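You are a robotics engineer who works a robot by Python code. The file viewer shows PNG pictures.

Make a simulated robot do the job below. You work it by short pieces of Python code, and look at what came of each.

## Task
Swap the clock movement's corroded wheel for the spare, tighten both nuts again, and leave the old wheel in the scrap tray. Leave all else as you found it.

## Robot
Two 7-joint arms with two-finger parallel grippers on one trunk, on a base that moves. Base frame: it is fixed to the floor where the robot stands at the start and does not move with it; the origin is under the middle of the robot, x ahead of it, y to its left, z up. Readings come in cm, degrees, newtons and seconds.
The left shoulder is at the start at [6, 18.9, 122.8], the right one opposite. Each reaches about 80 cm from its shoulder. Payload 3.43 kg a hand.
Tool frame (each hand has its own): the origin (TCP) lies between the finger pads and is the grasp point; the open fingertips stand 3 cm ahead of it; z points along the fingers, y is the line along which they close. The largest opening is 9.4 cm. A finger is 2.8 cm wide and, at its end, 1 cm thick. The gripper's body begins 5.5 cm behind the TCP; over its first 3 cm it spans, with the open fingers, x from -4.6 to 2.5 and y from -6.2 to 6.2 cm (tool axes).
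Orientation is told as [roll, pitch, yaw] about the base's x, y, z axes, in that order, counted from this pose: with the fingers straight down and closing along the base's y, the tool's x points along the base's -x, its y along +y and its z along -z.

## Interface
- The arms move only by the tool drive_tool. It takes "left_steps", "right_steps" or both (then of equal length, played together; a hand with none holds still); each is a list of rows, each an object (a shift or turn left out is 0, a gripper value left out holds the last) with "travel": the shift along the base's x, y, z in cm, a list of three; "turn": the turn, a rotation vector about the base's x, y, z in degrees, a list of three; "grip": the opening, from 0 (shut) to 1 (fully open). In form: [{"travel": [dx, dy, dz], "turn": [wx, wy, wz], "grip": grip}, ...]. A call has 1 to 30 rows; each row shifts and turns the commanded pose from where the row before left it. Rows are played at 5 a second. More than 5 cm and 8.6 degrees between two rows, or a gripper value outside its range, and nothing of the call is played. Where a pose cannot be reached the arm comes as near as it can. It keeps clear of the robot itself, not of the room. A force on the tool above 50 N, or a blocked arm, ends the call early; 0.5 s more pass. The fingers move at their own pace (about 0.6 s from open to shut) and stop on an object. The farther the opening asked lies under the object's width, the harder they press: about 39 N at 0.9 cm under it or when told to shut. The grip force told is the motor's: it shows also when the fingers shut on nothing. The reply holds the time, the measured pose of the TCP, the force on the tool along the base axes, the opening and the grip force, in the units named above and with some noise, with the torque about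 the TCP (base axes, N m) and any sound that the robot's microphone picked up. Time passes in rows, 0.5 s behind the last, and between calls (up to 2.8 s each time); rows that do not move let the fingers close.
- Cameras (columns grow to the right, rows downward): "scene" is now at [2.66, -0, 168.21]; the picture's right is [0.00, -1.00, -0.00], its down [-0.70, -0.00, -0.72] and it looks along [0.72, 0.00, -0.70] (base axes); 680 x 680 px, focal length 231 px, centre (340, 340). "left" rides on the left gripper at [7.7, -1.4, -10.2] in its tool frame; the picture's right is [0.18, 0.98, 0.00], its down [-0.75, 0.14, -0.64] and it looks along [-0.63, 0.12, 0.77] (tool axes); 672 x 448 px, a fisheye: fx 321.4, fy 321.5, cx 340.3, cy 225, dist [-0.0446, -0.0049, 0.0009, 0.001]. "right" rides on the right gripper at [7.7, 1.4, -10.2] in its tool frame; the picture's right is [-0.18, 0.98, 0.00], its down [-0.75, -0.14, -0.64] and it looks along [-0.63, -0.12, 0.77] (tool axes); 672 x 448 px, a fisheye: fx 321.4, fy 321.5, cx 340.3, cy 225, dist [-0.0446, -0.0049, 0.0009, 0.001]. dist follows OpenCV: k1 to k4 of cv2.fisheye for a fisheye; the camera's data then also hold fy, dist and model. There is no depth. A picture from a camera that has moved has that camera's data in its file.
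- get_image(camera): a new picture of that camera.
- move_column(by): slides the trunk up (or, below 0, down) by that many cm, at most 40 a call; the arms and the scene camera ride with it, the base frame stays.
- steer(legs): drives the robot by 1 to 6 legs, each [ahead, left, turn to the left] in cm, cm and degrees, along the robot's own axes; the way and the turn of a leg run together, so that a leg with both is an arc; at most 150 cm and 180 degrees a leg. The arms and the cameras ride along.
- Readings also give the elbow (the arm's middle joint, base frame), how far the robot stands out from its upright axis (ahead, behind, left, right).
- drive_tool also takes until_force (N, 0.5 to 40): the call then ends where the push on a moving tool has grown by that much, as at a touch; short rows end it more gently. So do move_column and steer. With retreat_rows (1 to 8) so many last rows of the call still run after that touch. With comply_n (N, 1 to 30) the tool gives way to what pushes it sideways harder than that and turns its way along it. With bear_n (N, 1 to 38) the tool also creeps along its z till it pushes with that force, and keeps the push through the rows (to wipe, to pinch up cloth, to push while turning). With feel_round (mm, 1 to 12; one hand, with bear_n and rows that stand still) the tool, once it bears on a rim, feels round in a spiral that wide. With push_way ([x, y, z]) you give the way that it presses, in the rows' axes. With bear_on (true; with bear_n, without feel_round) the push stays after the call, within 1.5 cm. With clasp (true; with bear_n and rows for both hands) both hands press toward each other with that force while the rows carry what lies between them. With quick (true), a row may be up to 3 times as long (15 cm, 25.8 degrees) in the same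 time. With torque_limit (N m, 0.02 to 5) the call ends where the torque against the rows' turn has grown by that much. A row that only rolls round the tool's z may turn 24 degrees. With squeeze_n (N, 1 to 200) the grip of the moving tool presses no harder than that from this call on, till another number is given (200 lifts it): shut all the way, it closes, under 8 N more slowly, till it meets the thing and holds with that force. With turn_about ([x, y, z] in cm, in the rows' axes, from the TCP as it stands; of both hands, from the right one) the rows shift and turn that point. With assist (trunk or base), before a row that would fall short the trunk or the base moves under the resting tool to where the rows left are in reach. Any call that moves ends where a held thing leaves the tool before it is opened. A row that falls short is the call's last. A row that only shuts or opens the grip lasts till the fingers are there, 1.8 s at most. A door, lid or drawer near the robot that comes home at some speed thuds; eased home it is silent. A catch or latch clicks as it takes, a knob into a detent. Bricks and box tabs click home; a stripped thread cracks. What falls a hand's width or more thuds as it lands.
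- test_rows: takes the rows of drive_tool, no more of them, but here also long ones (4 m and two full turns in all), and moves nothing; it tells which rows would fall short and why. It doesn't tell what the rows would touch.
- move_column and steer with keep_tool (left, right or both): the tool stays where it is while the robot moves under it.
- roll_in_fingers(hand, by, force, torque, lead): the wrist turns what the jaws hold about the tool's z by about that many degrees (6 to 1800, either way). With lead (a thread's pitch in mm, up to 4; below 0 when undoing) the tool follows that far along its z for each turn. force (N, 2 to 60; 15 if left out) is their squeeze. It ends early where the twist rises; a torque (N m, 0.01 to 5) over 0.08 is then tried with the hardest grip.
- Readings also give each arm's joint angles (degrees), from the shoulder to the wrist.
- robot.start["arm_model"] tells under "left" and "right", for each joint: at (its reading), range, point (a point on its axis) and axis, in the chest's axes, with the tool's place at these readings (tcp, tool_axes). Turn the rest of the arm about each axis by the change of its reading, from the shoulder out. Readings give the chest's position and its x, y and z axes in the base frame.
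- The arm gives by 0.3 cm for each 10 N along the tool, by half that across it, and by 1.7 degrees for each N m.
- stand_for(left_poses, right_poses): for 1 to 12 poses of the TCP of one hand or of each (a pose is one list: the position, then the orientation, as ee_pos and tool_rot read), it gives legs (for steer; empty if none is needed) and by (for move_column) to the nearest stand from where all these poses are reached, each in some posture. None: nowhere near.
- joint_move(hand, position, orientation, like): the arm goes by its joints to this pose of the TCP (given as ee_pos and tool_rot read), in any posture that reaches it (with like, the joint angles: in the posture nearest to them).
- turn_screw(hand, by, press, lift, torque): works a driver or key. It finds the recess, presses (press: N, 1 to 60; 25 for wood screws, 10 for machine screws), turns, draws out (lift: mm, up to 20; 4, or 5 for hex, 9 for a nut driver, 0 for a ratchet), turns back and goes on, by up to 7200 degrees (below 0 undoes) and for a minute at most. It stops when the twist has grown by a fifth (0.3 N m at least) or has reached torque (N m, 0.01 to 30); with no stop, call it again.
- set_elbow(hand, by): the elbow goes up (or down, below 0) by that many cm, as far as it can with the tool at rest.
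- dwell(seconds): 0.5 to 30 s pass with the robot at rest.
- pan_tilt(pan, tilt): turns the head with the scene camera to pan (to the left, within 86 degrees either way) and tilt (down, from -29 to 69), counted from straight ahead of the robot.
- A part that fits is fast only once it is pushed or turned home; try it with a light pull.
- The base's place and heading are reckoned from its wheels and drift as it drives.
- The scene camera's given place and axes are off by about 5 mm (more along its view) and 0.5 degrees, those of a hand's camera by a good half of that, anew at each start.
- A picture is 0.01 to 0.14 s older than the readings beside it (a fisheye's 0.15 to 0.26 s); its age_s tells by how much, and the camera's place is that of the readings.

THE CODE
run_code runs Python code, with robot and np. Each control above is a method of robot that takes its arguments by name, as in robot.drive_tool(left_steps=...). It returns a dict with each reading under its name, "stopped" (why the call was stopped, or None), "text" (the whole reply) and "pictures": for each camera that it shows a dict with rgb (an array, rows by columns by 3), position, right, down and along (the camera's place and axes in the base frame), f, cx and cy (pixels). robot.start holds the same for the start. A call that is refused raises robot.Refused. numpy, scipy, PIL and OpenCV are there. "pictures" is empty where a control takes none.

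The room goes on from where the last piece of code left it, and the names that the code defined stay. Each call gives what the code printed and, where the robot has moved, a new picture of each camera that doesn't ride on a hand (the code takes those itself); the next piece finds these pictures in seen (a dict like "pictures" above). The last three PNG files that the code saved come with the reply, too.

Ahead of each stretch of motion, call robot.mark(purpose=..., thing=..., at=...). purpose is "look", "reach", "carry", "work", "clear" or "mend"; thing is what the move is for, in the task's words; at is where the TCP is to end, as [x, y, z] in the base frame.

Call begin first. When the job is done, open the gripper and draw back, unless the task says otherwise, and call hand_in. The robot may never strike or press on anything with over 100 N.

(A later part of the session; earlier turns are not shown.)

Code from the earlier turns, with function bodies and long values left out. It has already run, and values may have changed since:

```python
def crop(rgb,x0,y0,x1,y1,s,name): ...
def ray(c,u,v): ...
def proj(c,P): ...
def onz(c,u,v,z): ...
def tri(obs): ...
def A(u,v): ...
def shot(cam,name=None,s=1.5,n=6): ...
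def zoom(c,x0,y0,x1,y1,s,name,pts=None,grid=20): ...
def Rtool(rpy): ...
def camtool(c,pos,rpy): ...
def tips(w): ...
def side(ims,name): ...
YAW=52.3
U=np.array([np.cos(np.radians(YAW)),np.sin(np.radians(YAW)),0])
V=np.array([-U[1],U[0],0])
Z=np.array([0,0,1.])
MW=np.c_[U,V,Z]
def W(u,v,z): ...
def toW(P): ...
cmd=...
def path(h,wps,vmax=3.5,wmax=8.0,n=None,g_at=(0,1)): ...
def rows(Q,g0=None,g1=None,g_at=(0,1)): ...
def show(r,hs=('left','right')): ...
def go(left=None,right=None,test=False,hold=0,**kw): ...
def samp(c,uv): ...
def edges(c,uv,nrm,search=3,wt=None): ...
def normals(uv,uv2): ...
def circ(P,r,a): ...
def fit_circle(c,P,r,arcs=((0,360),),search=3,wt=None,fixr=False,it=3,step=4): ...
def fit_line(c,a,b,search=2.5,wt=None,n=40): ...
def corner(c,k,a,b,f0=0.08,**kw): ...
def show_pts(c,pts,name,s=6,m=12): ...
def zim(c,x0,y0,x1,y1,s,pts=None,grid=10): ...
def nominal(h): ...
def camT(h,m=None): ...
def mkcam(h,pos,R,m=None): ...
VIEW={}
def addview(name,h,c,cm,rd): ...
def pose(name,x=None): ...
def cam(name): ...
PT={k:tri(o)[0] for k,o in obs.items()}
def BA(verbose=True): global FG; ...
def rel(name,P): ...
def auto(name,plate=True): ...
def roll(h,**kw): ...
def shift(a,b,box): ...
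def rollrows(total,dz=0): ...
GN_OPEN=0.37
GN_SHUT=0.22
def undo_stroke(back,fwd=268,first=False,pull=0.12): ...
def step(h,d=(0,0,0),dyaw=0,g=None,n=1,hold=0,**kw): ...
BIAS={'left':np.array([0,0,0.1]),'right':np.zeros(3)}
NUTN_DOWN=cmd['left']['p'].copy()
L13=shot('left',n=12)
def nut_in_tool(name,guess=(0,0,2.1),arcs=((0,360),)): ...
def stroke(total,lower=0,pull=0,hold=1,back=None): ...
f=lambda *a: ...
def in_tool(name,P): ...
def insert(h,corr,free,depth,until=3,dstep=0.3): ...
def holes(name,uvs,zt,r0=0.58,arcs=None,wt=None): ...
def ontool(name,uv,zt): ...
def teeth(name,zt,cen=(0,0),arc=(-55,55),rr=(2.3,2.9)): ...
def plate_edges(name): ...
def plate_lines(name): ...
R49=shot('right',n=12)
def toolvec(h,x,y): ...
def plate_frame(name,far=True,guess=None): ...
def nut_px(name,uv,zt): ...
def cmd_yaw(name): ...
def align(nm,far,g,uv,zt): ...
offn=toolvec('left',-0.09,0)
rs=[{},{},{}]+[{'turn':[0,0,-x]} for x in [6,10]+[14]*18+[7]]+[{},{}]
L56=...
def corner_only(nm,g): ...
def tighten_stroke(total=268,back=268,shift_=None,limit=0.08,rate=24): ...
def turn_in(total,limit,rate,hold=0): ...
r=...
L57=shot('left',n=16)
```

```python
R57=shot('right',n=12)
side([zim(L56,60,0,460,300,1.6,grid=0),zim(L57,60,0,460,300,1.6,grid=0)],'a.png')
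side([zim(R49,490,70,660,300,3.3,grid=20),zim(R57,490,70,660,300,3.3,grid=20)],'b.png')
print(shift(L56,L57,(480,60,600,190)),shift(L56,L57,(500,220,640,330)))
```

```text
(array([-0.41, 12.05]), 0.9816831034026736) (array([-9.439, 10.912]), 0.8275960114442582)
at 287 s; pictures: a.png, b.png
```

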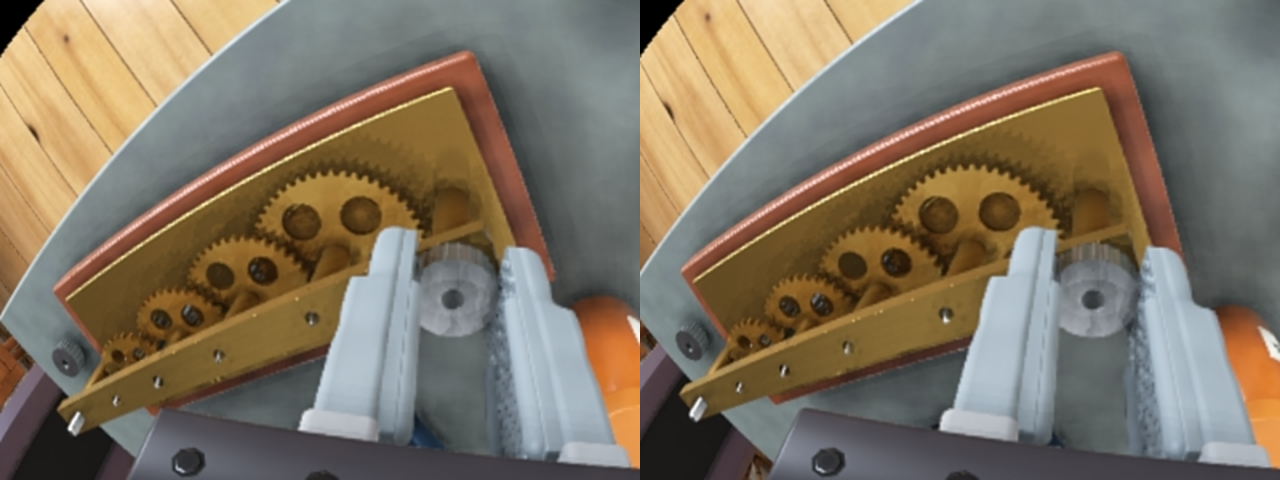

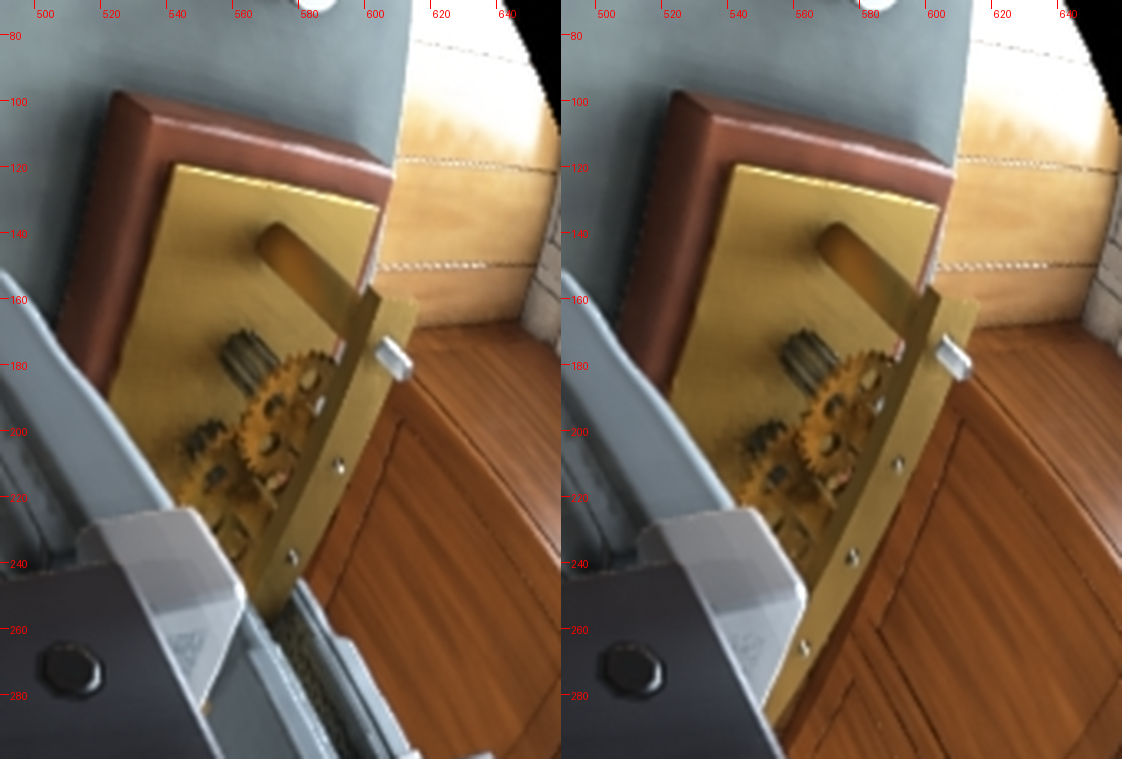

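```python
r=tighten_stroke(total=268,back=268,shift_=0.15*Z,limit=0.06,rate=10)
def snap(nm,n=12):
    c=shot('left',n=n);addview(nm,'left',c,cmd['left'],r);return c
L58=snap('L58');zim(L58,270,40,420,220,5).save('a.png')
```

```text
t 296.7 stopped None
left W [20.101 -0.187 93.98 ] cmd [20.204 -0.131 94.027] rot [-0.3, 0.3, -69.9] -70 F [-1.0, -1.6, -1.1] M [0.08, -0.05, 0.0] w 2.49 18.6 q [-15.2, 63.5, 16.0, 51.2, -0.5, 49.2, -116.0]
  > left joints allow a turn about the tool's z of: [50.0, -280.0]
  turned 268 None
at 297 s; pictures: scene, a.png
```

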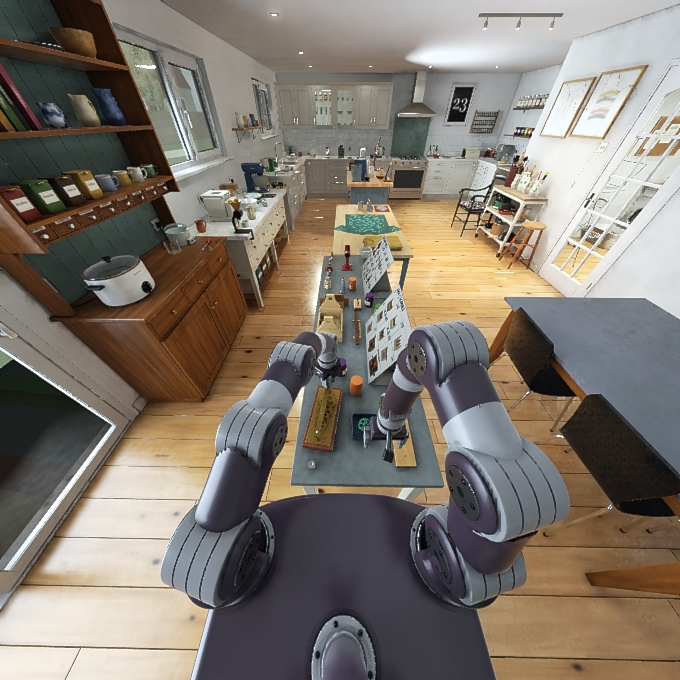

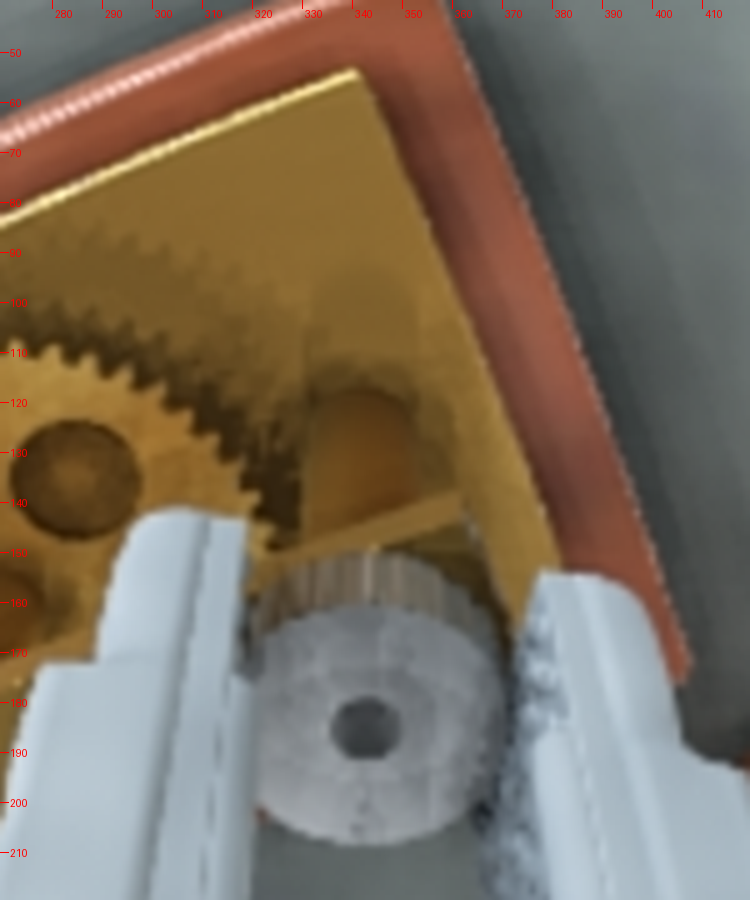

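```python
r=tighten_stroke(total=240,back=240,shift_=0.05*Z,limit=0.06,rate=8)
L59=snap('L59');zim(L59,270,40,420,220,5).save('a.png')
```

```text
t 307.4 stopped None
left W [20.031 -0.178 94.18 ] cmd [20.204 -0.131 94.01 ] rot [0.2, 0.3, -70.2] -70 F [-0.3, -0.4, 1.2] M [-0.02, 0.05, 0.05] w 2.43 15.5 q [-15.1, 63.1, 16.3, 51.3, -0.2, 49.0, -116.4]
  > left joints allow a turn about the tool's z of: [50.0, -280.0]
  turned 240 None
at 307 s; pictures: scene, a.png
```

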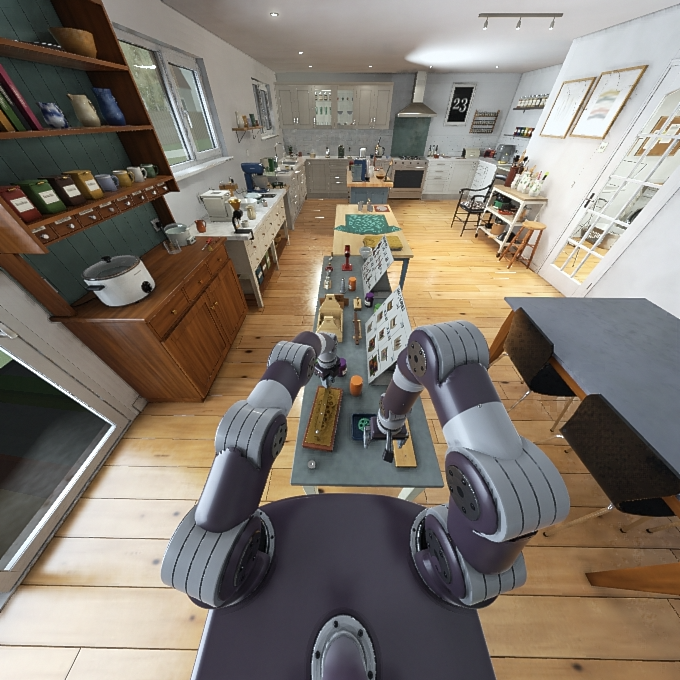

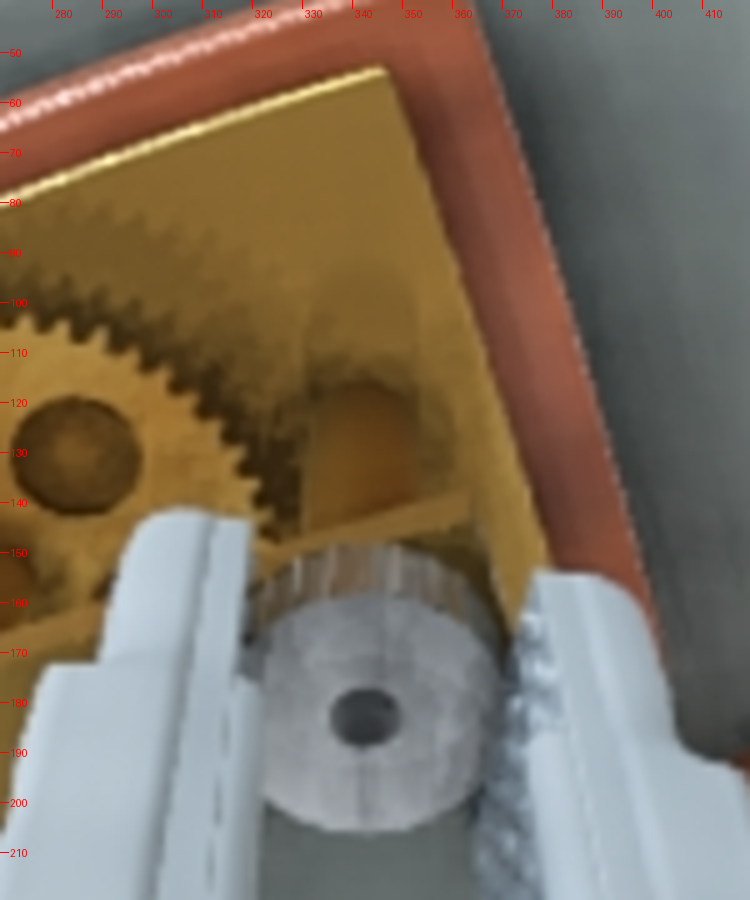

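```python
r=turn_in(40,0.08,4,hold=2)
```

```text
t 309.8 stopped None
left W [20.049 -0.202 94.17 ] cmd [20.204 -0.131 93.999] rot [0.1, 0.3, -109.7] -110 F [0.8, 2.5, -0.8] M [0.1, -0.02, -0.01] w 2.43 15.1 q [-15.2, 62.8, 16.5, 51.6, -0.2, 48.7, -156.1]
  > left joints allow a turn about the tool's z of: [10.0, -320.0]
  turned 40 [0.48, 2.98, -0.02]
at 310 s; pictures: scene
```

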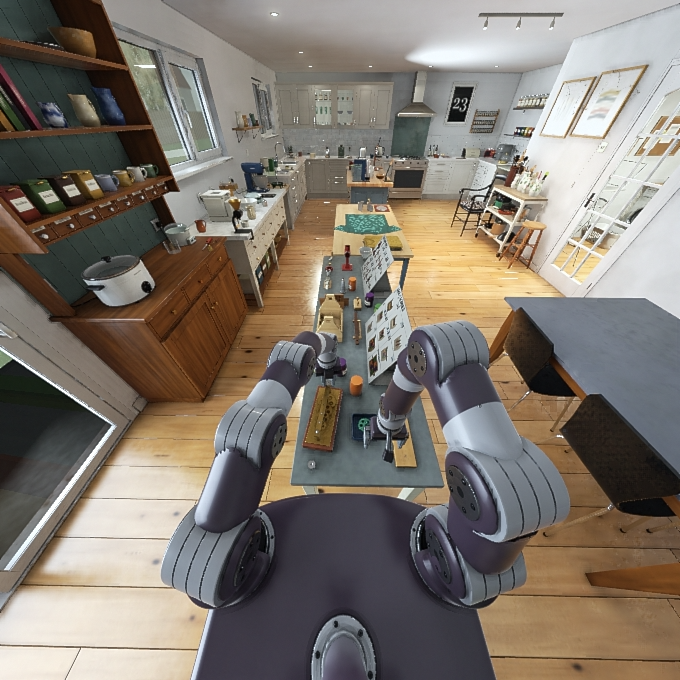

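```python
r=tighten_stroke(total=240,back=280,limit=0.06,rate=8)
L60=snap('L60');zim(L60,270,40,420,220,5).save('a.png')
```

```text
t 316.9 stopped stopped in row 13 (left hand): the torque grew by the amount asked; the commanded pose is now the measured one
left W [20.067 -0.175 94.1  ] cmd [20.204 -0.131 93.973] rot [0.0, 0.2, 76.3] 76.3 F [-0.6, 0.6, 0.8] M [0.02, 0.04, 0.05] w 2.44 16.0 q [-15.1, 63.3, 16.2, 50.9, 0.1, 49.7, 29.6]
  > left joints allow a turn about the tool's z of: [200.0, -140.0]
  > stopped in row 13 (left hand): the torque grew by the amount asked; the commanded pose is now the measured one
  turned 93.7 None
at 317 s; pictures: scene, a.png
```

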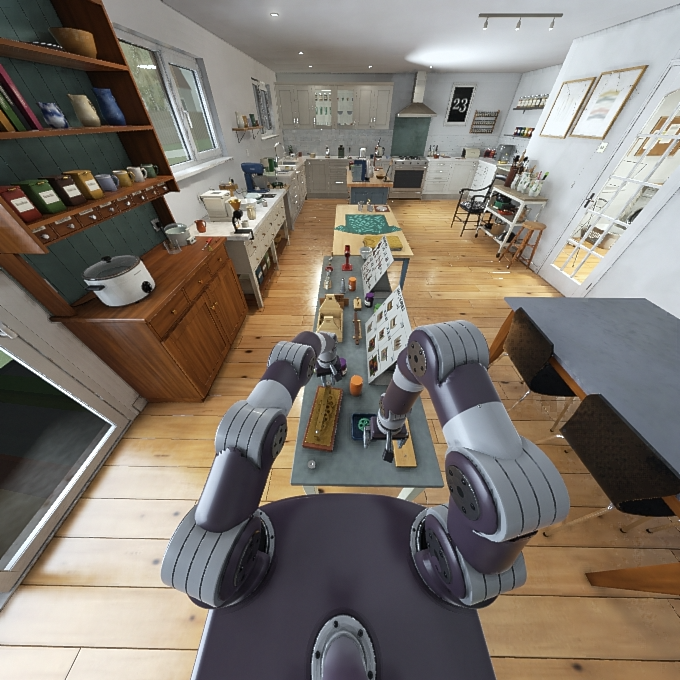

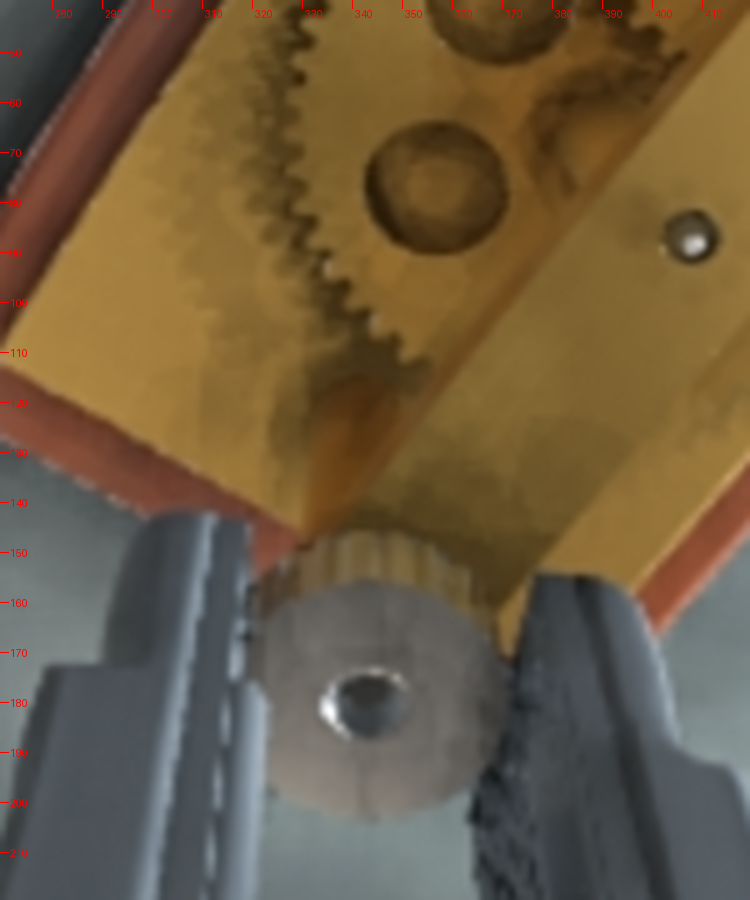

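```python
r=robot.drive_tool(left_steps=[{'grip':0.15}]+[{'turn':[0,0,-2]}]*20+[{},{}],torque_limit=0.1);cmd['left']['g']=0.15
y0=cmd['left']['yaw'];cmd['left']['yaw']=r['left_tool_rot'][2];show(r,('left',));print(y0-cmd['left']['yaw'],r.get('left_mean force'))
R61=shot('right',n=8);print(shift(R57,R61,(520,90,570,135)))
```

```text
t 318.3 stopped stopped in row 4 (left hand): the torque grew by the amount asked; the commanded pose is now the measured one
left W [20.089 -0.171 94.1  ] cmd [20.204 -0.131 93.973] rot [0.2, 0.3, 73.6] 73.6 F [-1.2, 1.1, 0.3] M [-0.02, 0.02, -0.04] w 2.4 37.0 q [-15.1, 63.5, 16.0, 50.6, 0.1, 50.1, 27.2]
  > left joints allow a turn about the tool's z of: [200.0, -140.0]
  > stopped in row 4 (left hand): the torque grew by the amount asked; the commanded pose is now the measured one
2.700000000000003 None
(array([-0.001,  0.22 ]), 0.9916518901454081)
at 318 s; pictures: scene
```

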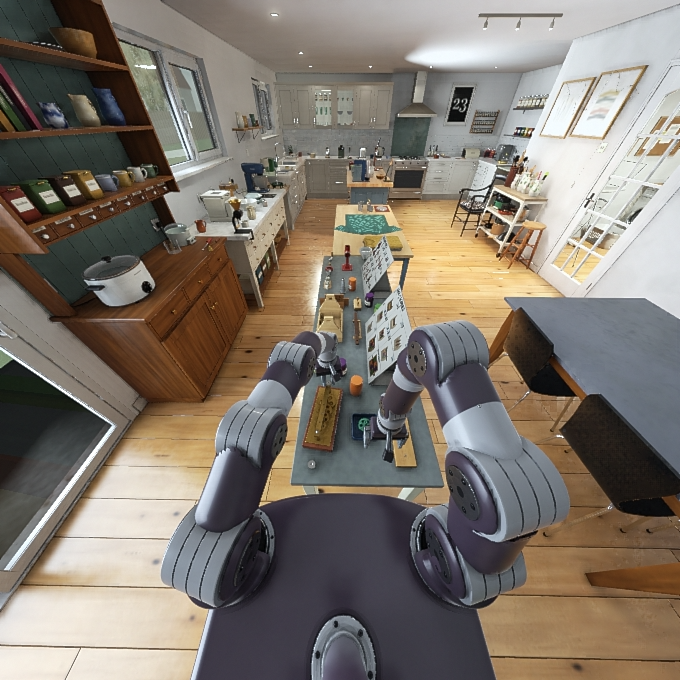

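```python
r=step('left',dyaw=-1.0,n=1,hold=3)
```

```text
t 319.1 stopped None
left W [20.095 -0.179 94.1  ] cmd [20.204 -0.131 93.973] rot [0.0, 0.5, 73.4] 72.6 F [-1.4, 0.1, 0.0] M [0.02, -0.03, 0.11] w 2.4 37.4 q [-15.1, 63.6, 16.0, 50.5, 0.1, 50.2, 26.8]
  > left joints allow a turn about the tool's z of: [190.0, -140.0]
  F_W [-0.887  0.591 -0.11 ] M_W [-0.012 -0.034  0.11 ]
at 319 s; pictures: scene
```

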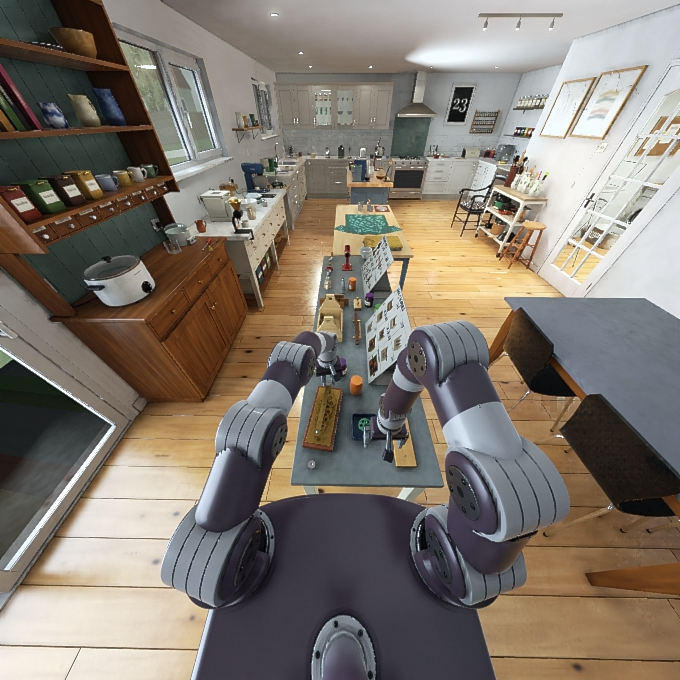

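```python
r=step('left',dyaw=-1.2,n=1,hold=3)
R62=shot('right',n=8);print(shift(R57,R62,(520,90,570,135)))
```

```text
t 320.0 stopped None
left W [20.095 -0.179 94.1  ] cmd [20.204 -0.131 93.973] rot [0.1, 0.4, 72.0] 71.4 F [-1.6, -0.1, 0.6] M [0.05, 0.04, 0.09] w 2.4 36.9 q [-15.1, 63.7, 15.9, 50.4, 0.1, 50.3, 25.4]
  > left joints allow a turn about the tool's z of: [190.0, -140.0]
  F_W [-1.081  1.186  0.18 ] M_W [ 0.062 -0.015  0.09 ]
(array([-0.042,  0.279]), 0.9899028185831902)
at 320 s; pictures: scene
```

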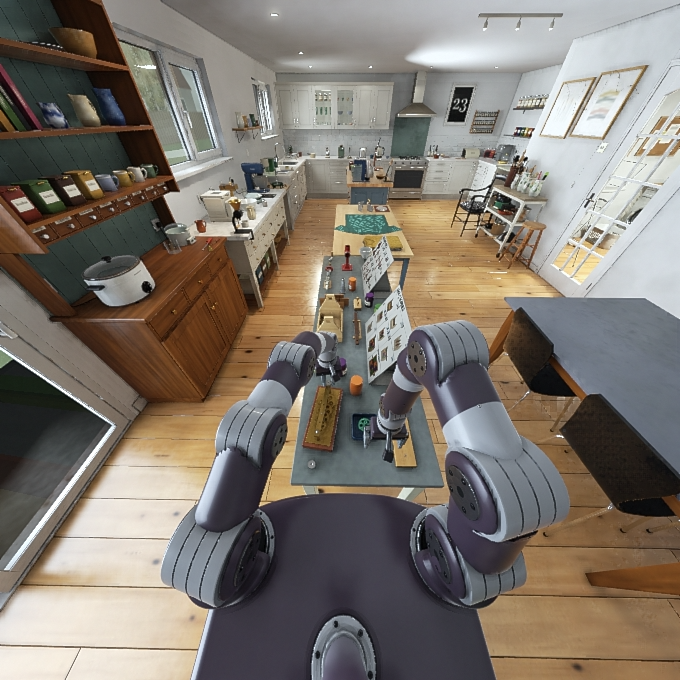

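```python
r=step('left',dyaw=-8,n=4,hold=2)
```

```text
t 321.3 stopped None
left W [20.101 -0.187 94.1  ] cmd [20.204 -0.131 93.973] rot [0.2, 0.5, 64.3] 63.4 F [-2.8, -0.4, 0.3] M [0.0, -0.06, 0.27] w 2.4 37.4 q [-15.1, 63.8, 15.8, 50.3, 0.0, 50.5, 17.7]
  > left joints allow a turn about the tool's z of: [190.0, -150.0]
  F_W [-0.963  0.33  -0.25 ] M_W [-0.047 -0.037  0.27 ]
at 321 s; pictures: scene
```

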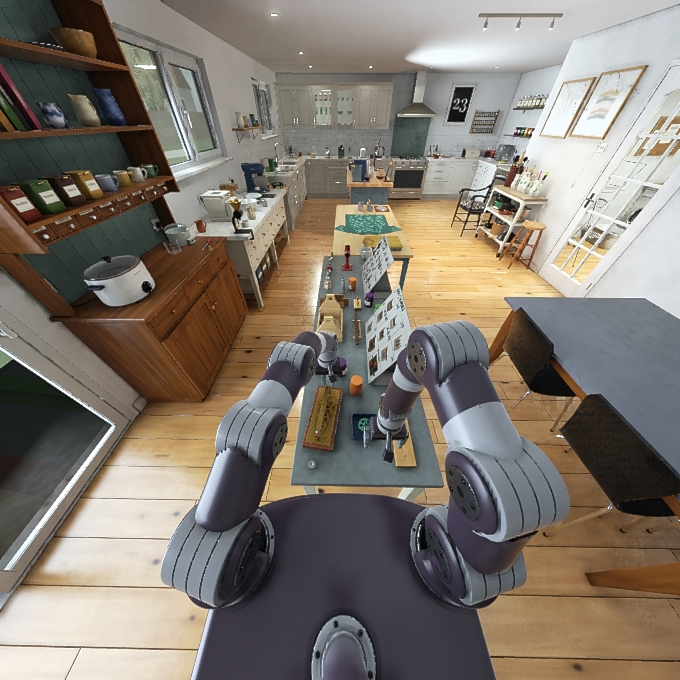

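```python
robot.mark(purpose='clear',thing='far nut',at=list(cmd['left']['p']+3*Z))
r=step('left',g=0.40)
robot.mark(purpose='reach',thing='near nut',at=list(NUTN_DOWN))
sp=dict(wps=[(cmd['left']['p']+2.2*Z,63),(W(14,0,97.5),61),(W(-2.5,0.3,97.2),55),(W(-7.8,0.5,92.5),YAW),(NUTN_DOWN+1.9*Z,YAW)],vmax=3.4)
r=go(left=sp,hold=1)
L63=snap('L63');R63=shot('right',n=8);print(shift(R57,R63,(520,90,570,135)))
P,e=nut_in_tool('L63',(0,0,4.2))
crop(L63['rgb'],0,0,672,448,1.5,'l.png')
```

```text
t 322.7 stopped None
left W [20.106 -0.145 94.2  ] cmd [20.204 -0.131 93.973] rot [0.2, 0.3, 64.0] 63.4 F [0.4, 0.2, -0.4] M [-0.02, -0.02, -0.02] w 3.8 0.1 q [-15.1, 63.4, 16.2, 50.8, -0.1, 49.8, 17.6]
  > left joints allow a turn about the tool's z of: [190.0, -150.0]
  F_W [-0.05   0.163 -0.17 ] M_W [-0.028  0.004 -0.02 ]
t 326.5 stopped None
left W [-7.983  0.402 87.61 ] cmd [-8.    0.5  87.45] rot [0.2, 0.2, 52.9] 52.3 F [0.4, 0.2, -0.1] M [-0.02, -0.03, 0.0] w 3.8 0.0 q [-20.2, 26.3, 57.4, 98.8, 1.4, -2.4, 10.1]
  > left joints allow a turn about the tool's z of: [340.0, -320.0]
(array([-0.156,  0.368]), 0.9699111608644561)
px [340.488 160.644] r 1.276 md 0.006 tool@guess z [ 0.028 -0.128  4.2  ] tool@size [-0.025 -0.118  4.302]
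at 327 s; pictures: scene, l.png
```

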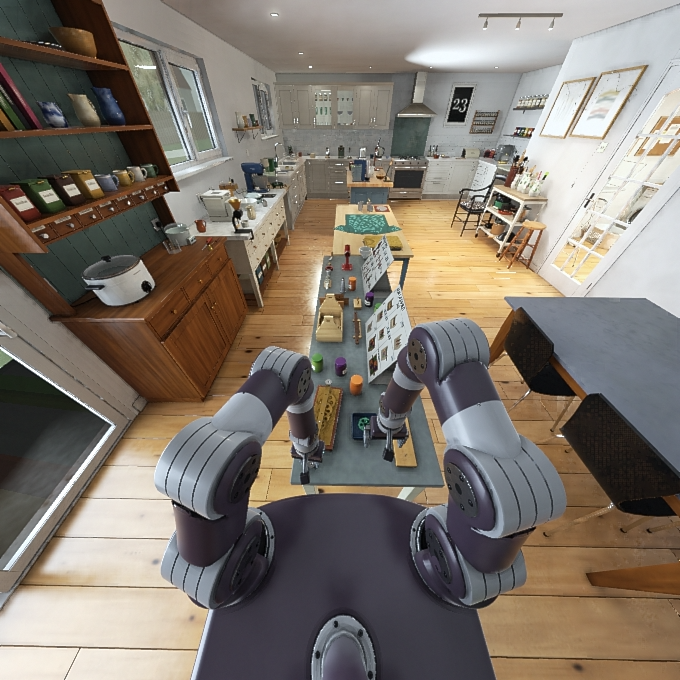

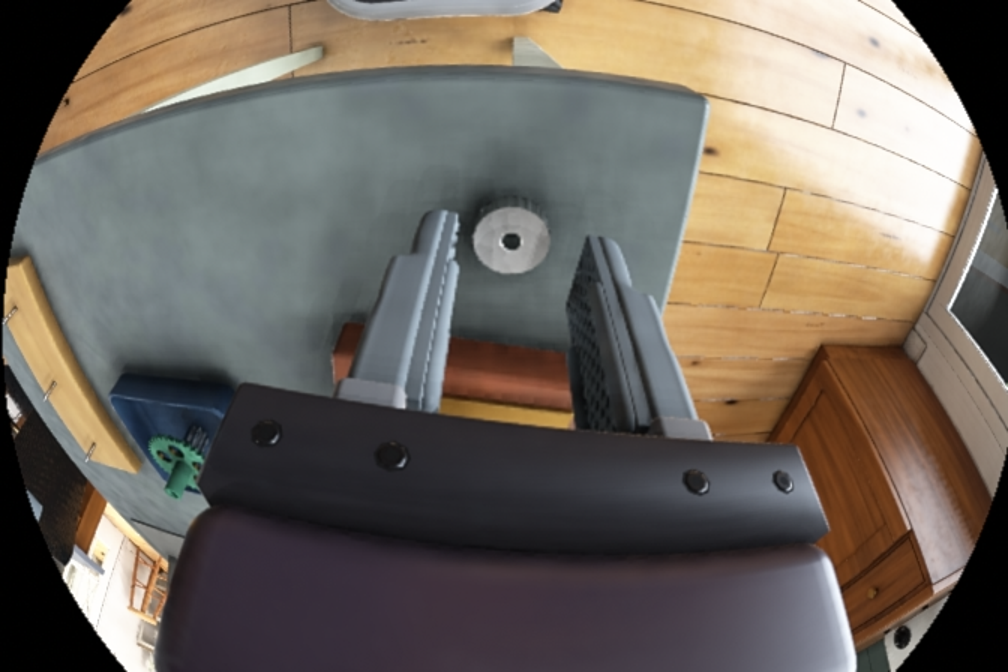

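```python
cmd['left']['yaw']=52.8
r=go(left=dict(wps=[(cmd['left']['p']+toolvec('left',0.02,-0.08)-2.05*Z,52.8)],g=GN_OPEN,vmax=1.2),hold=1)
L64=snap('L64');P,e=nut_in_tool('L64',(0,0,2.2))
```

```text
t 327.3 stopped None
left W [-8.043  0.318 85.64 ] cmd [-8.019  0.42  85.4  ] rot [0.2, 0.3, 52.9] 52.8 F [0.0, 1.1, 0.0] M [-0.01, -0.02, 0.02] w 3.5 0.0 q [-20.3, 30.4, 58.4, 95.4, 0.8, -4.0, 10.8]
  > left joints allow a turn about the tool's z of: [340.0, -320.0]
px [344.13  176.402] r 1.249 md 0.008 tool@guess z [ 0.324 -0.026  2.2  ] tool@size [0.116 0.019 2.555]
at 327 s; pictures: scene
```

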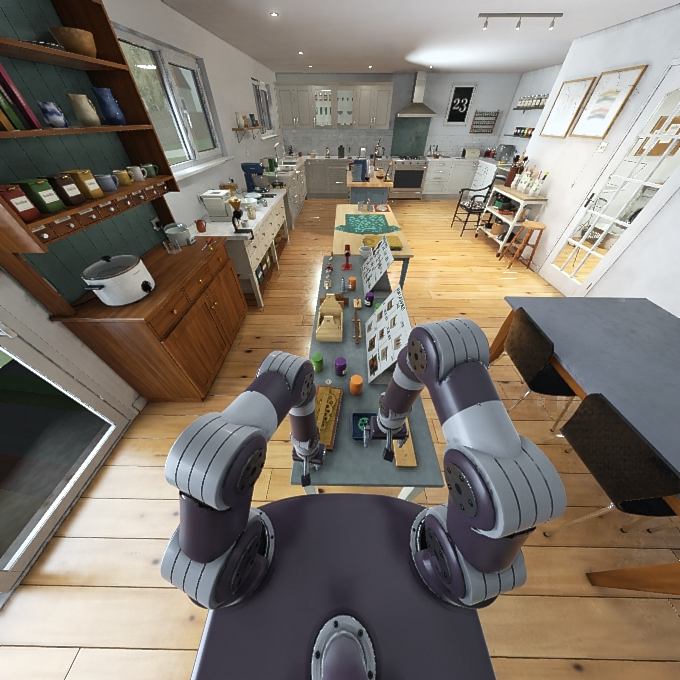

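```python
r=robot.dwell(seconds=0.5);show(r,('left',))
L65=snap('L65');P,e=nut_in_tool('L65',(0,0,2.2))
```

```text
t 327.8 stopped None
left W [-8.05   0.325 85.67 ] cmd [-8.019  0.42  85.4  ] rot [0.2, 0.2, 52.9] 52.8 F [0.1, -0.5, 0.7] M [0.0, -0.04, -0.02] w 3.5 0.1 q [-20.3, 30.3, 58.4, 95.5, 0.8, -4.0, 10.8]
px [344.108 181.542] r 1.282 md 0.006 tool@guess z [0.06  0.024 2.2  ] tool@size [0.044 0.028 2.226]
at 328 s; pictures: scene
```

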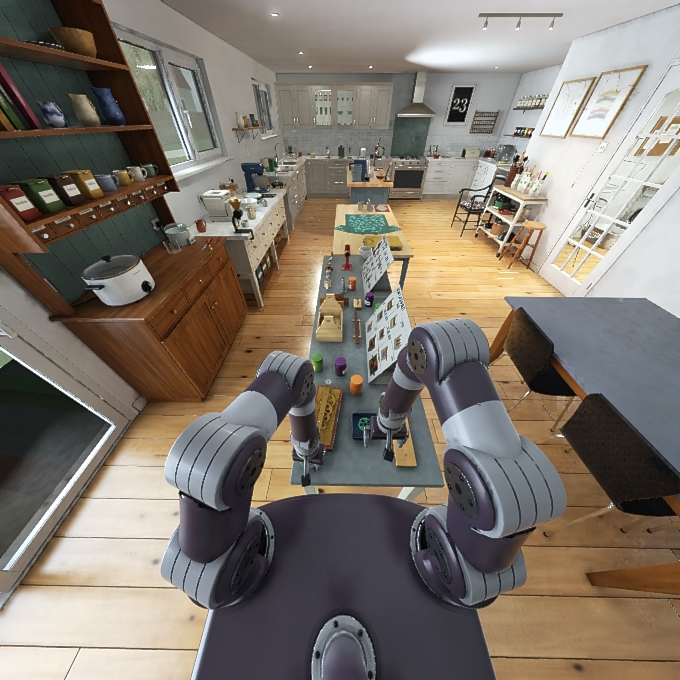

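```python
d=toolvec('left',0.04,0.02)
r=robot.drive_tool(left_steps=[{'travel':[float(x) for x in d]},{'grip':0.2},{}]);cmd['left']['p']=cmd['left']['p']+d;cmd['left']['g']=0.2;show(r,('left',))
robot.mark(purpose='carry',thing='near nut',at=list(W(0.1,-0.18,94.4)))
HOV=W(0.1,-0.18,95.4)
sp=dict(wps=[(cmd['left']['p']+2.5*Z,53),(W(-7.3,0.4,93.0),62),(W(-3.5,0.1,96.3),76),(HOV,85)],vmax=3)
r=go(left=sp,hold=3)
L66=snap('L66',16);R66=shot('right',n=12)
c=cam('L66');zim(L66,255,40,445,240,5,proj(c,[PT['plateL'],PT['plateR']])).save('a.png');zim(R66,560,130,672,250,7).save('b.png')
```

```text
t 329.0 stopped None
left W [-8.083  0.287 85.61 ] cmd [-8.059  0.439 85.4  ] rot [0.1, 0.3, 53.0] 52.8 F [0.6, 0.6, -0.2] M [-0.04, 0.01, 0.01] w 2.5 23.3 q [-20.4, 30.4, 58.4, 95.4, 0.7, -3.9, 11.0]
  > left joints allow a turn about the tool's z of: [340.0, -320.0]
t 331.3 stopped None
left W [ 0.143 -0.332 95.57 ] cmd [ 0.1  -0.18 95.4 ] rot [-0.1, 0.0, 84.7] 85.0 F [0.3, 0.3, -0.2] M [-0.02, 0.0, 0.02] w 2.5 23.3 q [-18.6, 24.8, 39.9, 98.7, 0.4, 16.5, 41.4]
  > left joints allow a turn about the tool's z of: [210.0, -130.0]
at 331 s; pictures: scene, a.png, b.png
```

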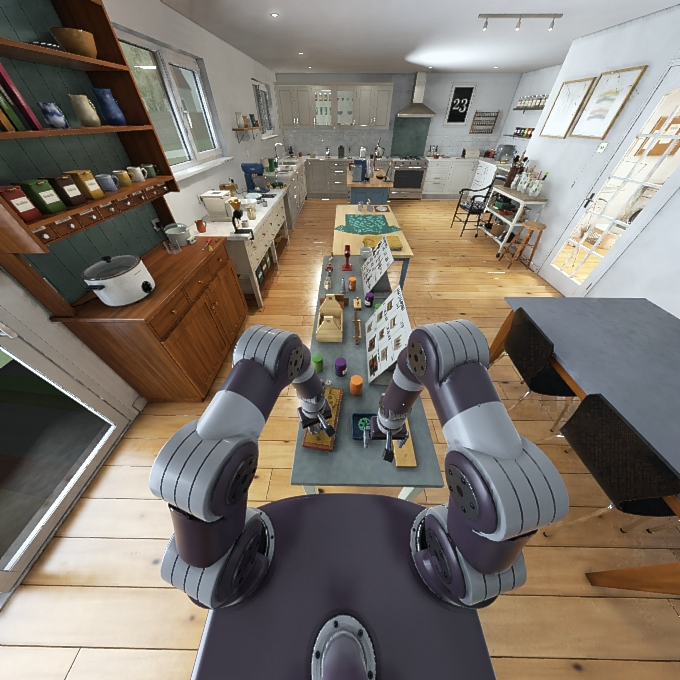

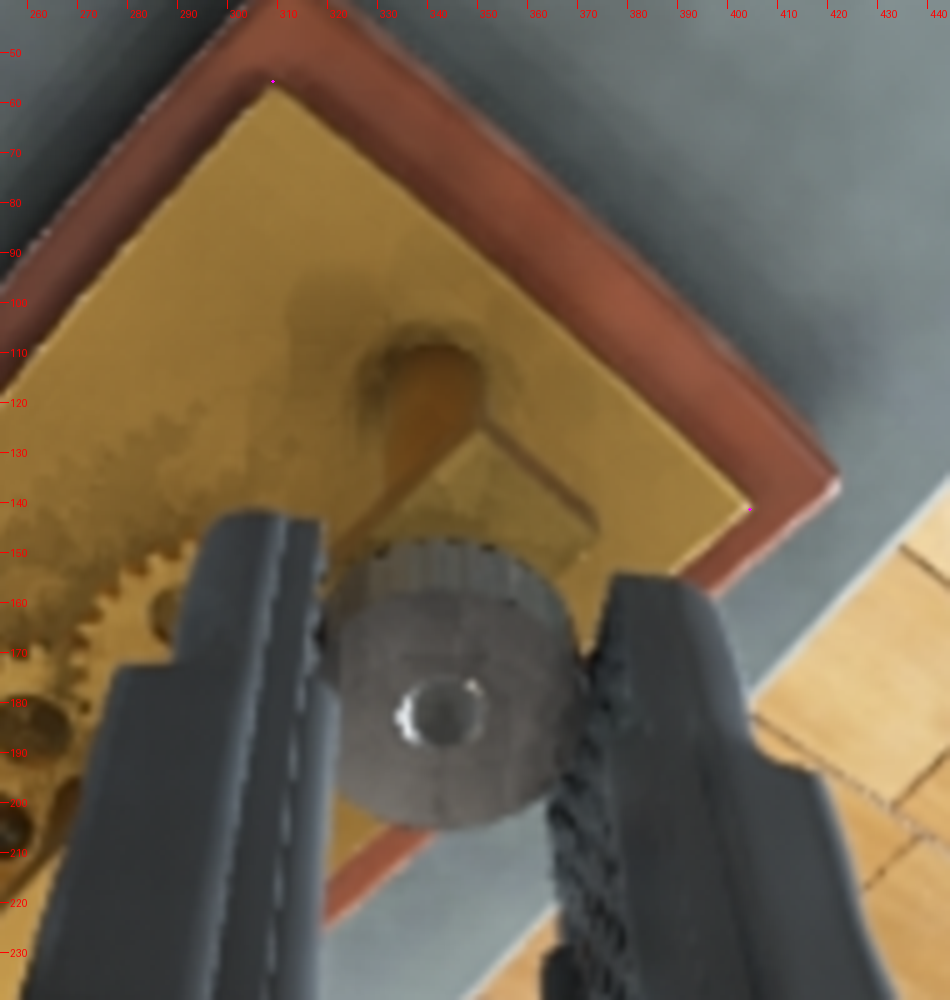

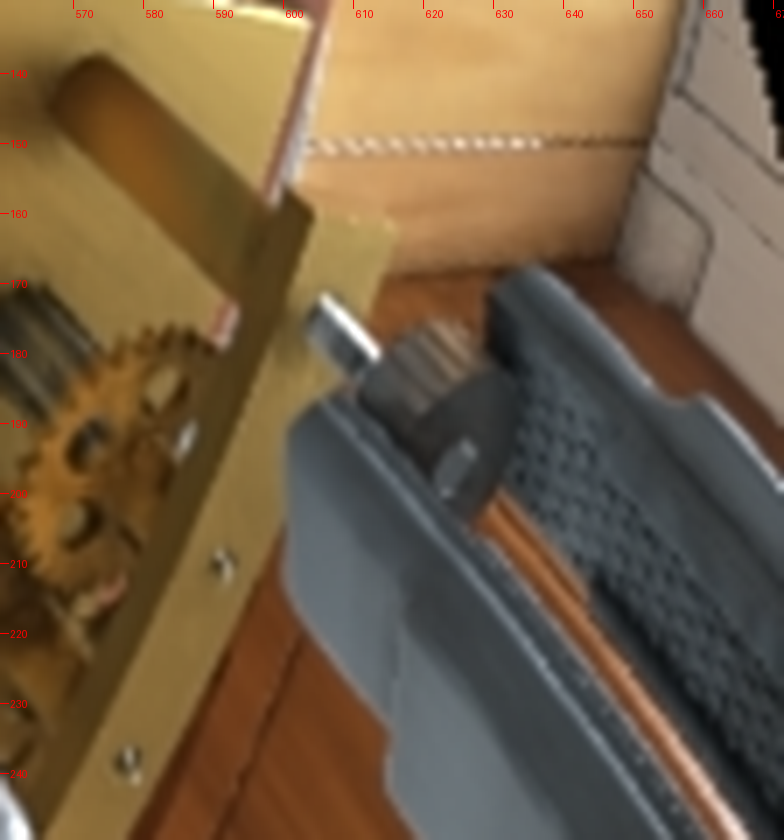

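```python
def plate_frame(name,far=True,guess=None,lu=2.4):
    c=cam(name);p_,R_=pose(name);K=[]
    ks=(('plateFR',1),('plateFL',-1)) if far else (('plateR',1),('plateL',-1));su=-1 if far else 1
    for i,(k,sg) in enumerate(ks):
        P=PT[k];k0=proj(c,P);dl=(np.array(guess[i])-k0) if guess else np.zeros(2)
        for _ in range(2):
            q,e=corner(c,k0+dl,proj(c,P+sg*3*V)+dl,proj(c,P+su*(1.2 if i else 1.9)*U)+dl,search=2.5);dl=q-k0
        K.append(q)
    X=np.array([onz(c,*q,84.72) for q in K]);s=9.0/np.linalg.norm(X[0]-X[1]);X=c['position']+(X-c['position'])*s
    Xt=(X-p_)@R_;mid=Xt.mean(0);ev=(Xt[1]-Xt[0])/9.0;eu=np.cross(ev,[0,0,-1.])
    return mid,eu,ev,K
align('L3',False,None,(341.9,185.5),1.98);align('L5',False,None,(343.6,182.7),2.12)
stud,nt,pts=align('L66',False,[(309,56.5),(404.3,141)],(343,182),2.22)
zim(L66,260,45,420,215,5.5,pts).save('a.png')
```

```text
L3 [[274.2, 90.0], [416.7, 114.9]] stud [-0.014 -0.039  8.972] nut [-0.03  -0.066  1.98 ] [341.786 185.528] nut-stud [-0.016 -0.027] nut top over plate 6.99
L5 [[277.0, 85.9], [416.7, 115.3]] stud [ 0.031 -0.004  9.261] nut [0.049 0.01  2.12 ] [343.778 182.643] nut-stud [0.018 0.014] nut top over plate 7.14
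L66 [[308.9, 56.1], [405.5, 140.8]] stud [ 0.008  0.    10.679] nut [-0.019 -0.004  2.22 ] [343.152 182.677] nut-stud [-0.027 -0.005] nut top over plate 8.46
at 331 s; pictures: a.png
```

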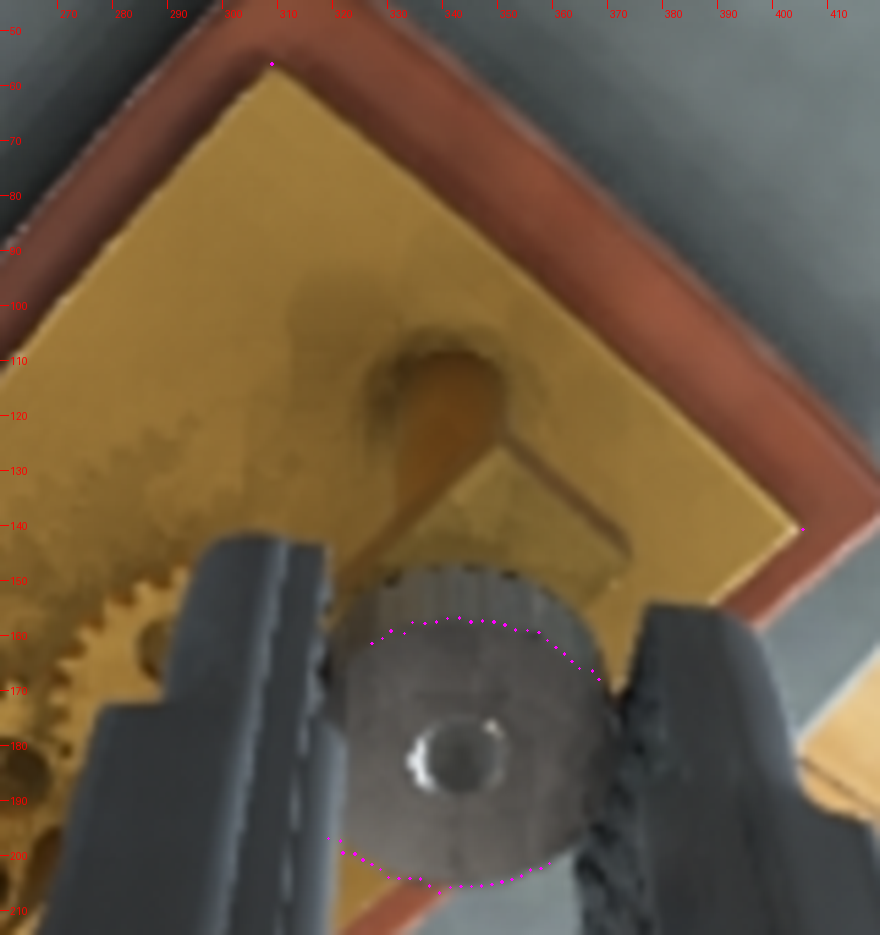

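```python
BIAS['left']=np.array([0,0,0.17])
r=insert('left',(toolvec('left',0.02,0)@MW)[:2],0.3,1.0,until=3,dstep=0.14)
went=95.4-cmd['left']['p'][2]
assert went>0.5
robot.mark(purpose='work',thing='near nut',at=list(W(0.1,-0.18,93.9)))
rs=[{},{}]+[{'turn':[0,0,-x]} for x in [6,10]+[14]*12+[10,6]]+[{},{}]
r=robot.drive_tool(left_steps=rs,bear_n=3,torque_limit=0.15)
cmd['left']['yaw']=-115 if r['stopped'] is None else r['left_tool_rot'][2];cmd['left']['p'][2]=r['left_ee_pos'][2]-0.2
show(r,('left',));print(r.get('left_mean force'))
L67=snap('L67');R67=shot('right',n=12);crop(L67['rgb'],0,0,672,448,1.5,'l.png');zim(R67,560,130,672,250,7).save('b.png')
```

```text
t 333.0 stopped None
left W [ 0.063 -0.343 94.49 ] cmd [ 0.083 -0.191 94.4  ] rot [0.0, 0.1, 84.7] 85.0 F [0.5, 0.0, -0.8] M [0.02, -0.02, 0.0] w 2.5 23.8 q [-18.6, 26.3, 40.5, 97.8, 0.4, 15.4, 41.4]
  > left joints allow a turn about the tool's z of: [210.0, -130.0]
  went down 1.0 F_W [ 0.306 -0.396 -0.8  ]
t 337.2 stopped None
left W [ 0.038 -0.261 94.4  ] cmd [ 0.083 -0.191 94.2  ] rot [0.1, 0.0, -115.3] -115 F [-0.2, 0.4, 2.9] M [-0.01, -0.04, 0.04] w 2.5 23.4 q [-18.6, 26.6, 40.4, 98.1, 0.2, 14.8, -158.4]
  > left joints allow a turn about the tool's z of: [10.0, -330.0]
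[-0.39, 1.16, 2.85]
at 337 s; pictures: scene, l.png, b.png
```

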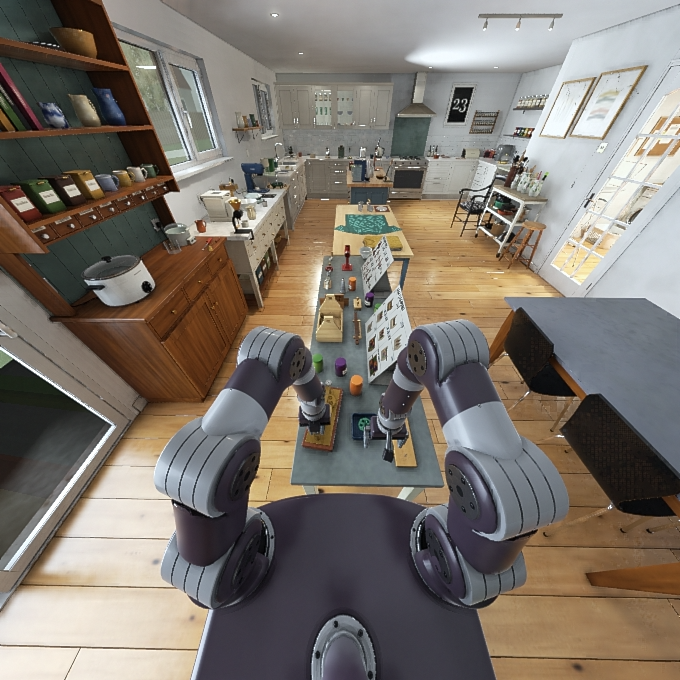

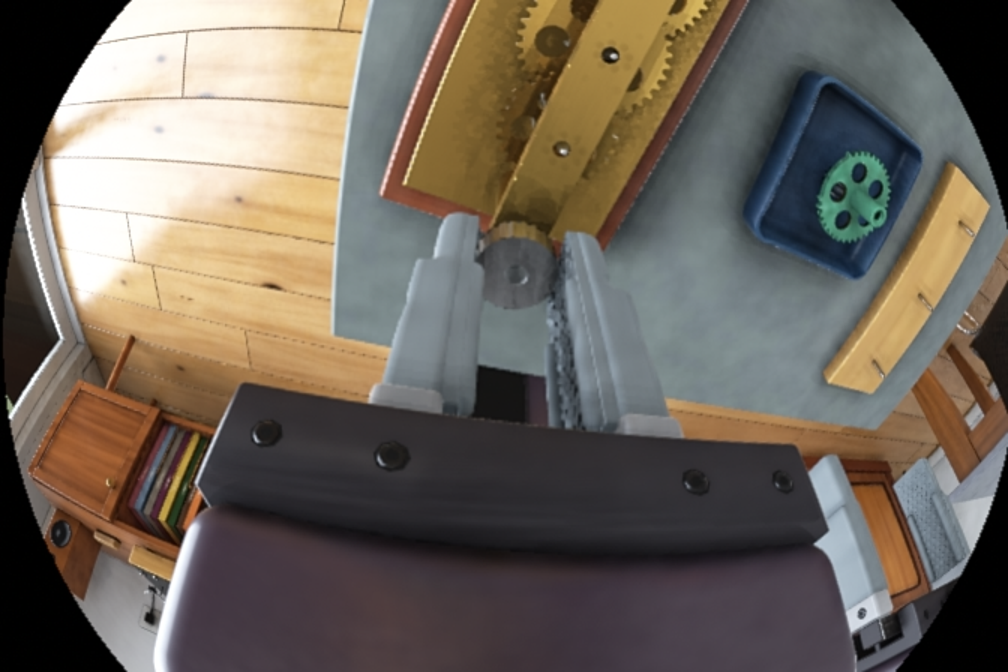

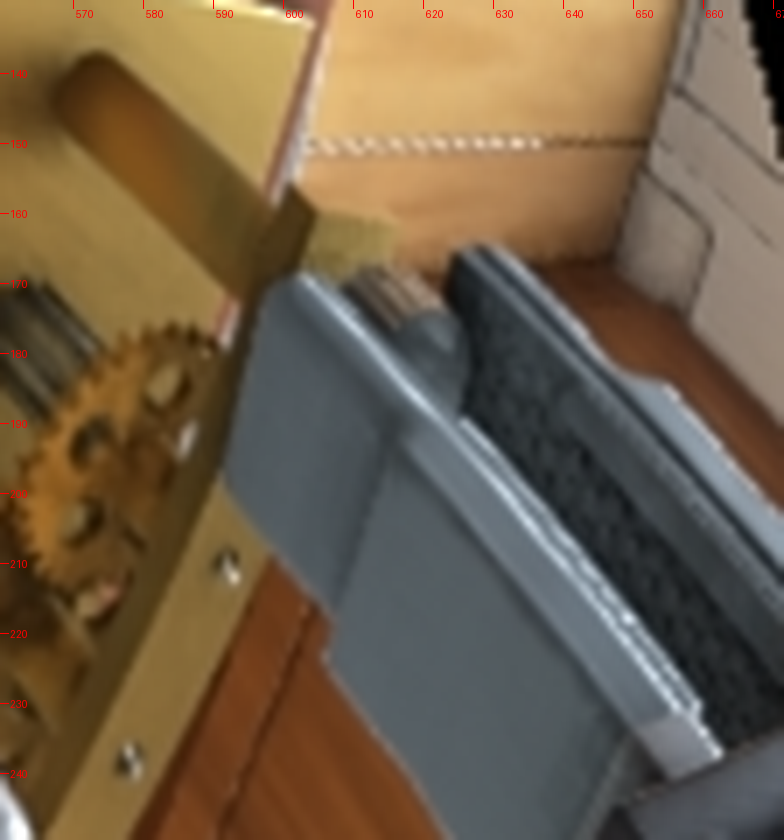

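```python
for i in range(4):
    r=tighten_stroke(total=268,back=268,limit=0.08)
    if r['stopped'] or np.abs(r['left_ft_force']).max()>5: break
R68=shot('right',n=12);print(shift(R66,R68,(520,90,570,135)));side([zim(R67,580,140,660,220,6),zim(R68,580,140,660,220,6)],'b.png')
```

```text
t 344.5 stopped None
left W [ 0.087 -0.375 94.24 ] cmd [ 0.083 -0.191 94.126] rot [0.0, 0.3, -115.0] -115 F [-0.1, 2.3, -0.4] M [0.01, 0.01, 0.03] w 2.43 13.1 q [-18.7, 26.6, 40.9, 97.8, -0.4, 14.4, -157.3]
  > left joints allow a turn about the tool's z of: [10.0, -330.0]
  turned 268 None
t 351.0 stopped None
left W [ 0.05  -0.391 94.2  ] cmd [ 0.083 -0.191 94.051] rot [0.0, 0.2, -115.3] -115 F [0.0, 0.4, 2.5] M [0.03, -0.05, 0.06] w 2.5 18.5 q [-18.7, 27.2, 40.1, 98.2, -0.1, 14.4, -158.1]
  > left joints allow a turn about the tool's z of: [10.0, -330.0]
  turned 268 None
t 357.9 stopped None
left W [ 0.082 -0.303 93.95 ] cmd [ 0.083 -0.191 93.977] rot [-0.1, 0.3, -115.0] -115 F [0.3, 1.5, 2.0] M [0.0, 0.0, 0.0] w 2.4 15.2 q [-18.8, 27.5, 39.9, 98.4, -0.9, 14.0, -156.9]
  > left joints allow a turn about the tool's z of: [10.0, -330.0]
  turned 268 None
t 364.7 stopped None
left W [-0.05  -0.443 93.88 ] cmd [ 0.083 -0.191 93.902] rot [-0.2, 0.2, -115.0] -115 F [1.4, -0.7, 3.0] M [0.04, -0.02, 0.02] w 2.53 18.3 q [-18.8, 28.0, 39.4, 98.7, -0.9, 13.9, -156.9]
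  > left joints allow a turn about the tool's z of: [10.0, -330.0]
  turned 268 None
(array([ 0.397, -1.385]), 0.9820403030177228)
at 365 s; pictures: scene, b.png
```

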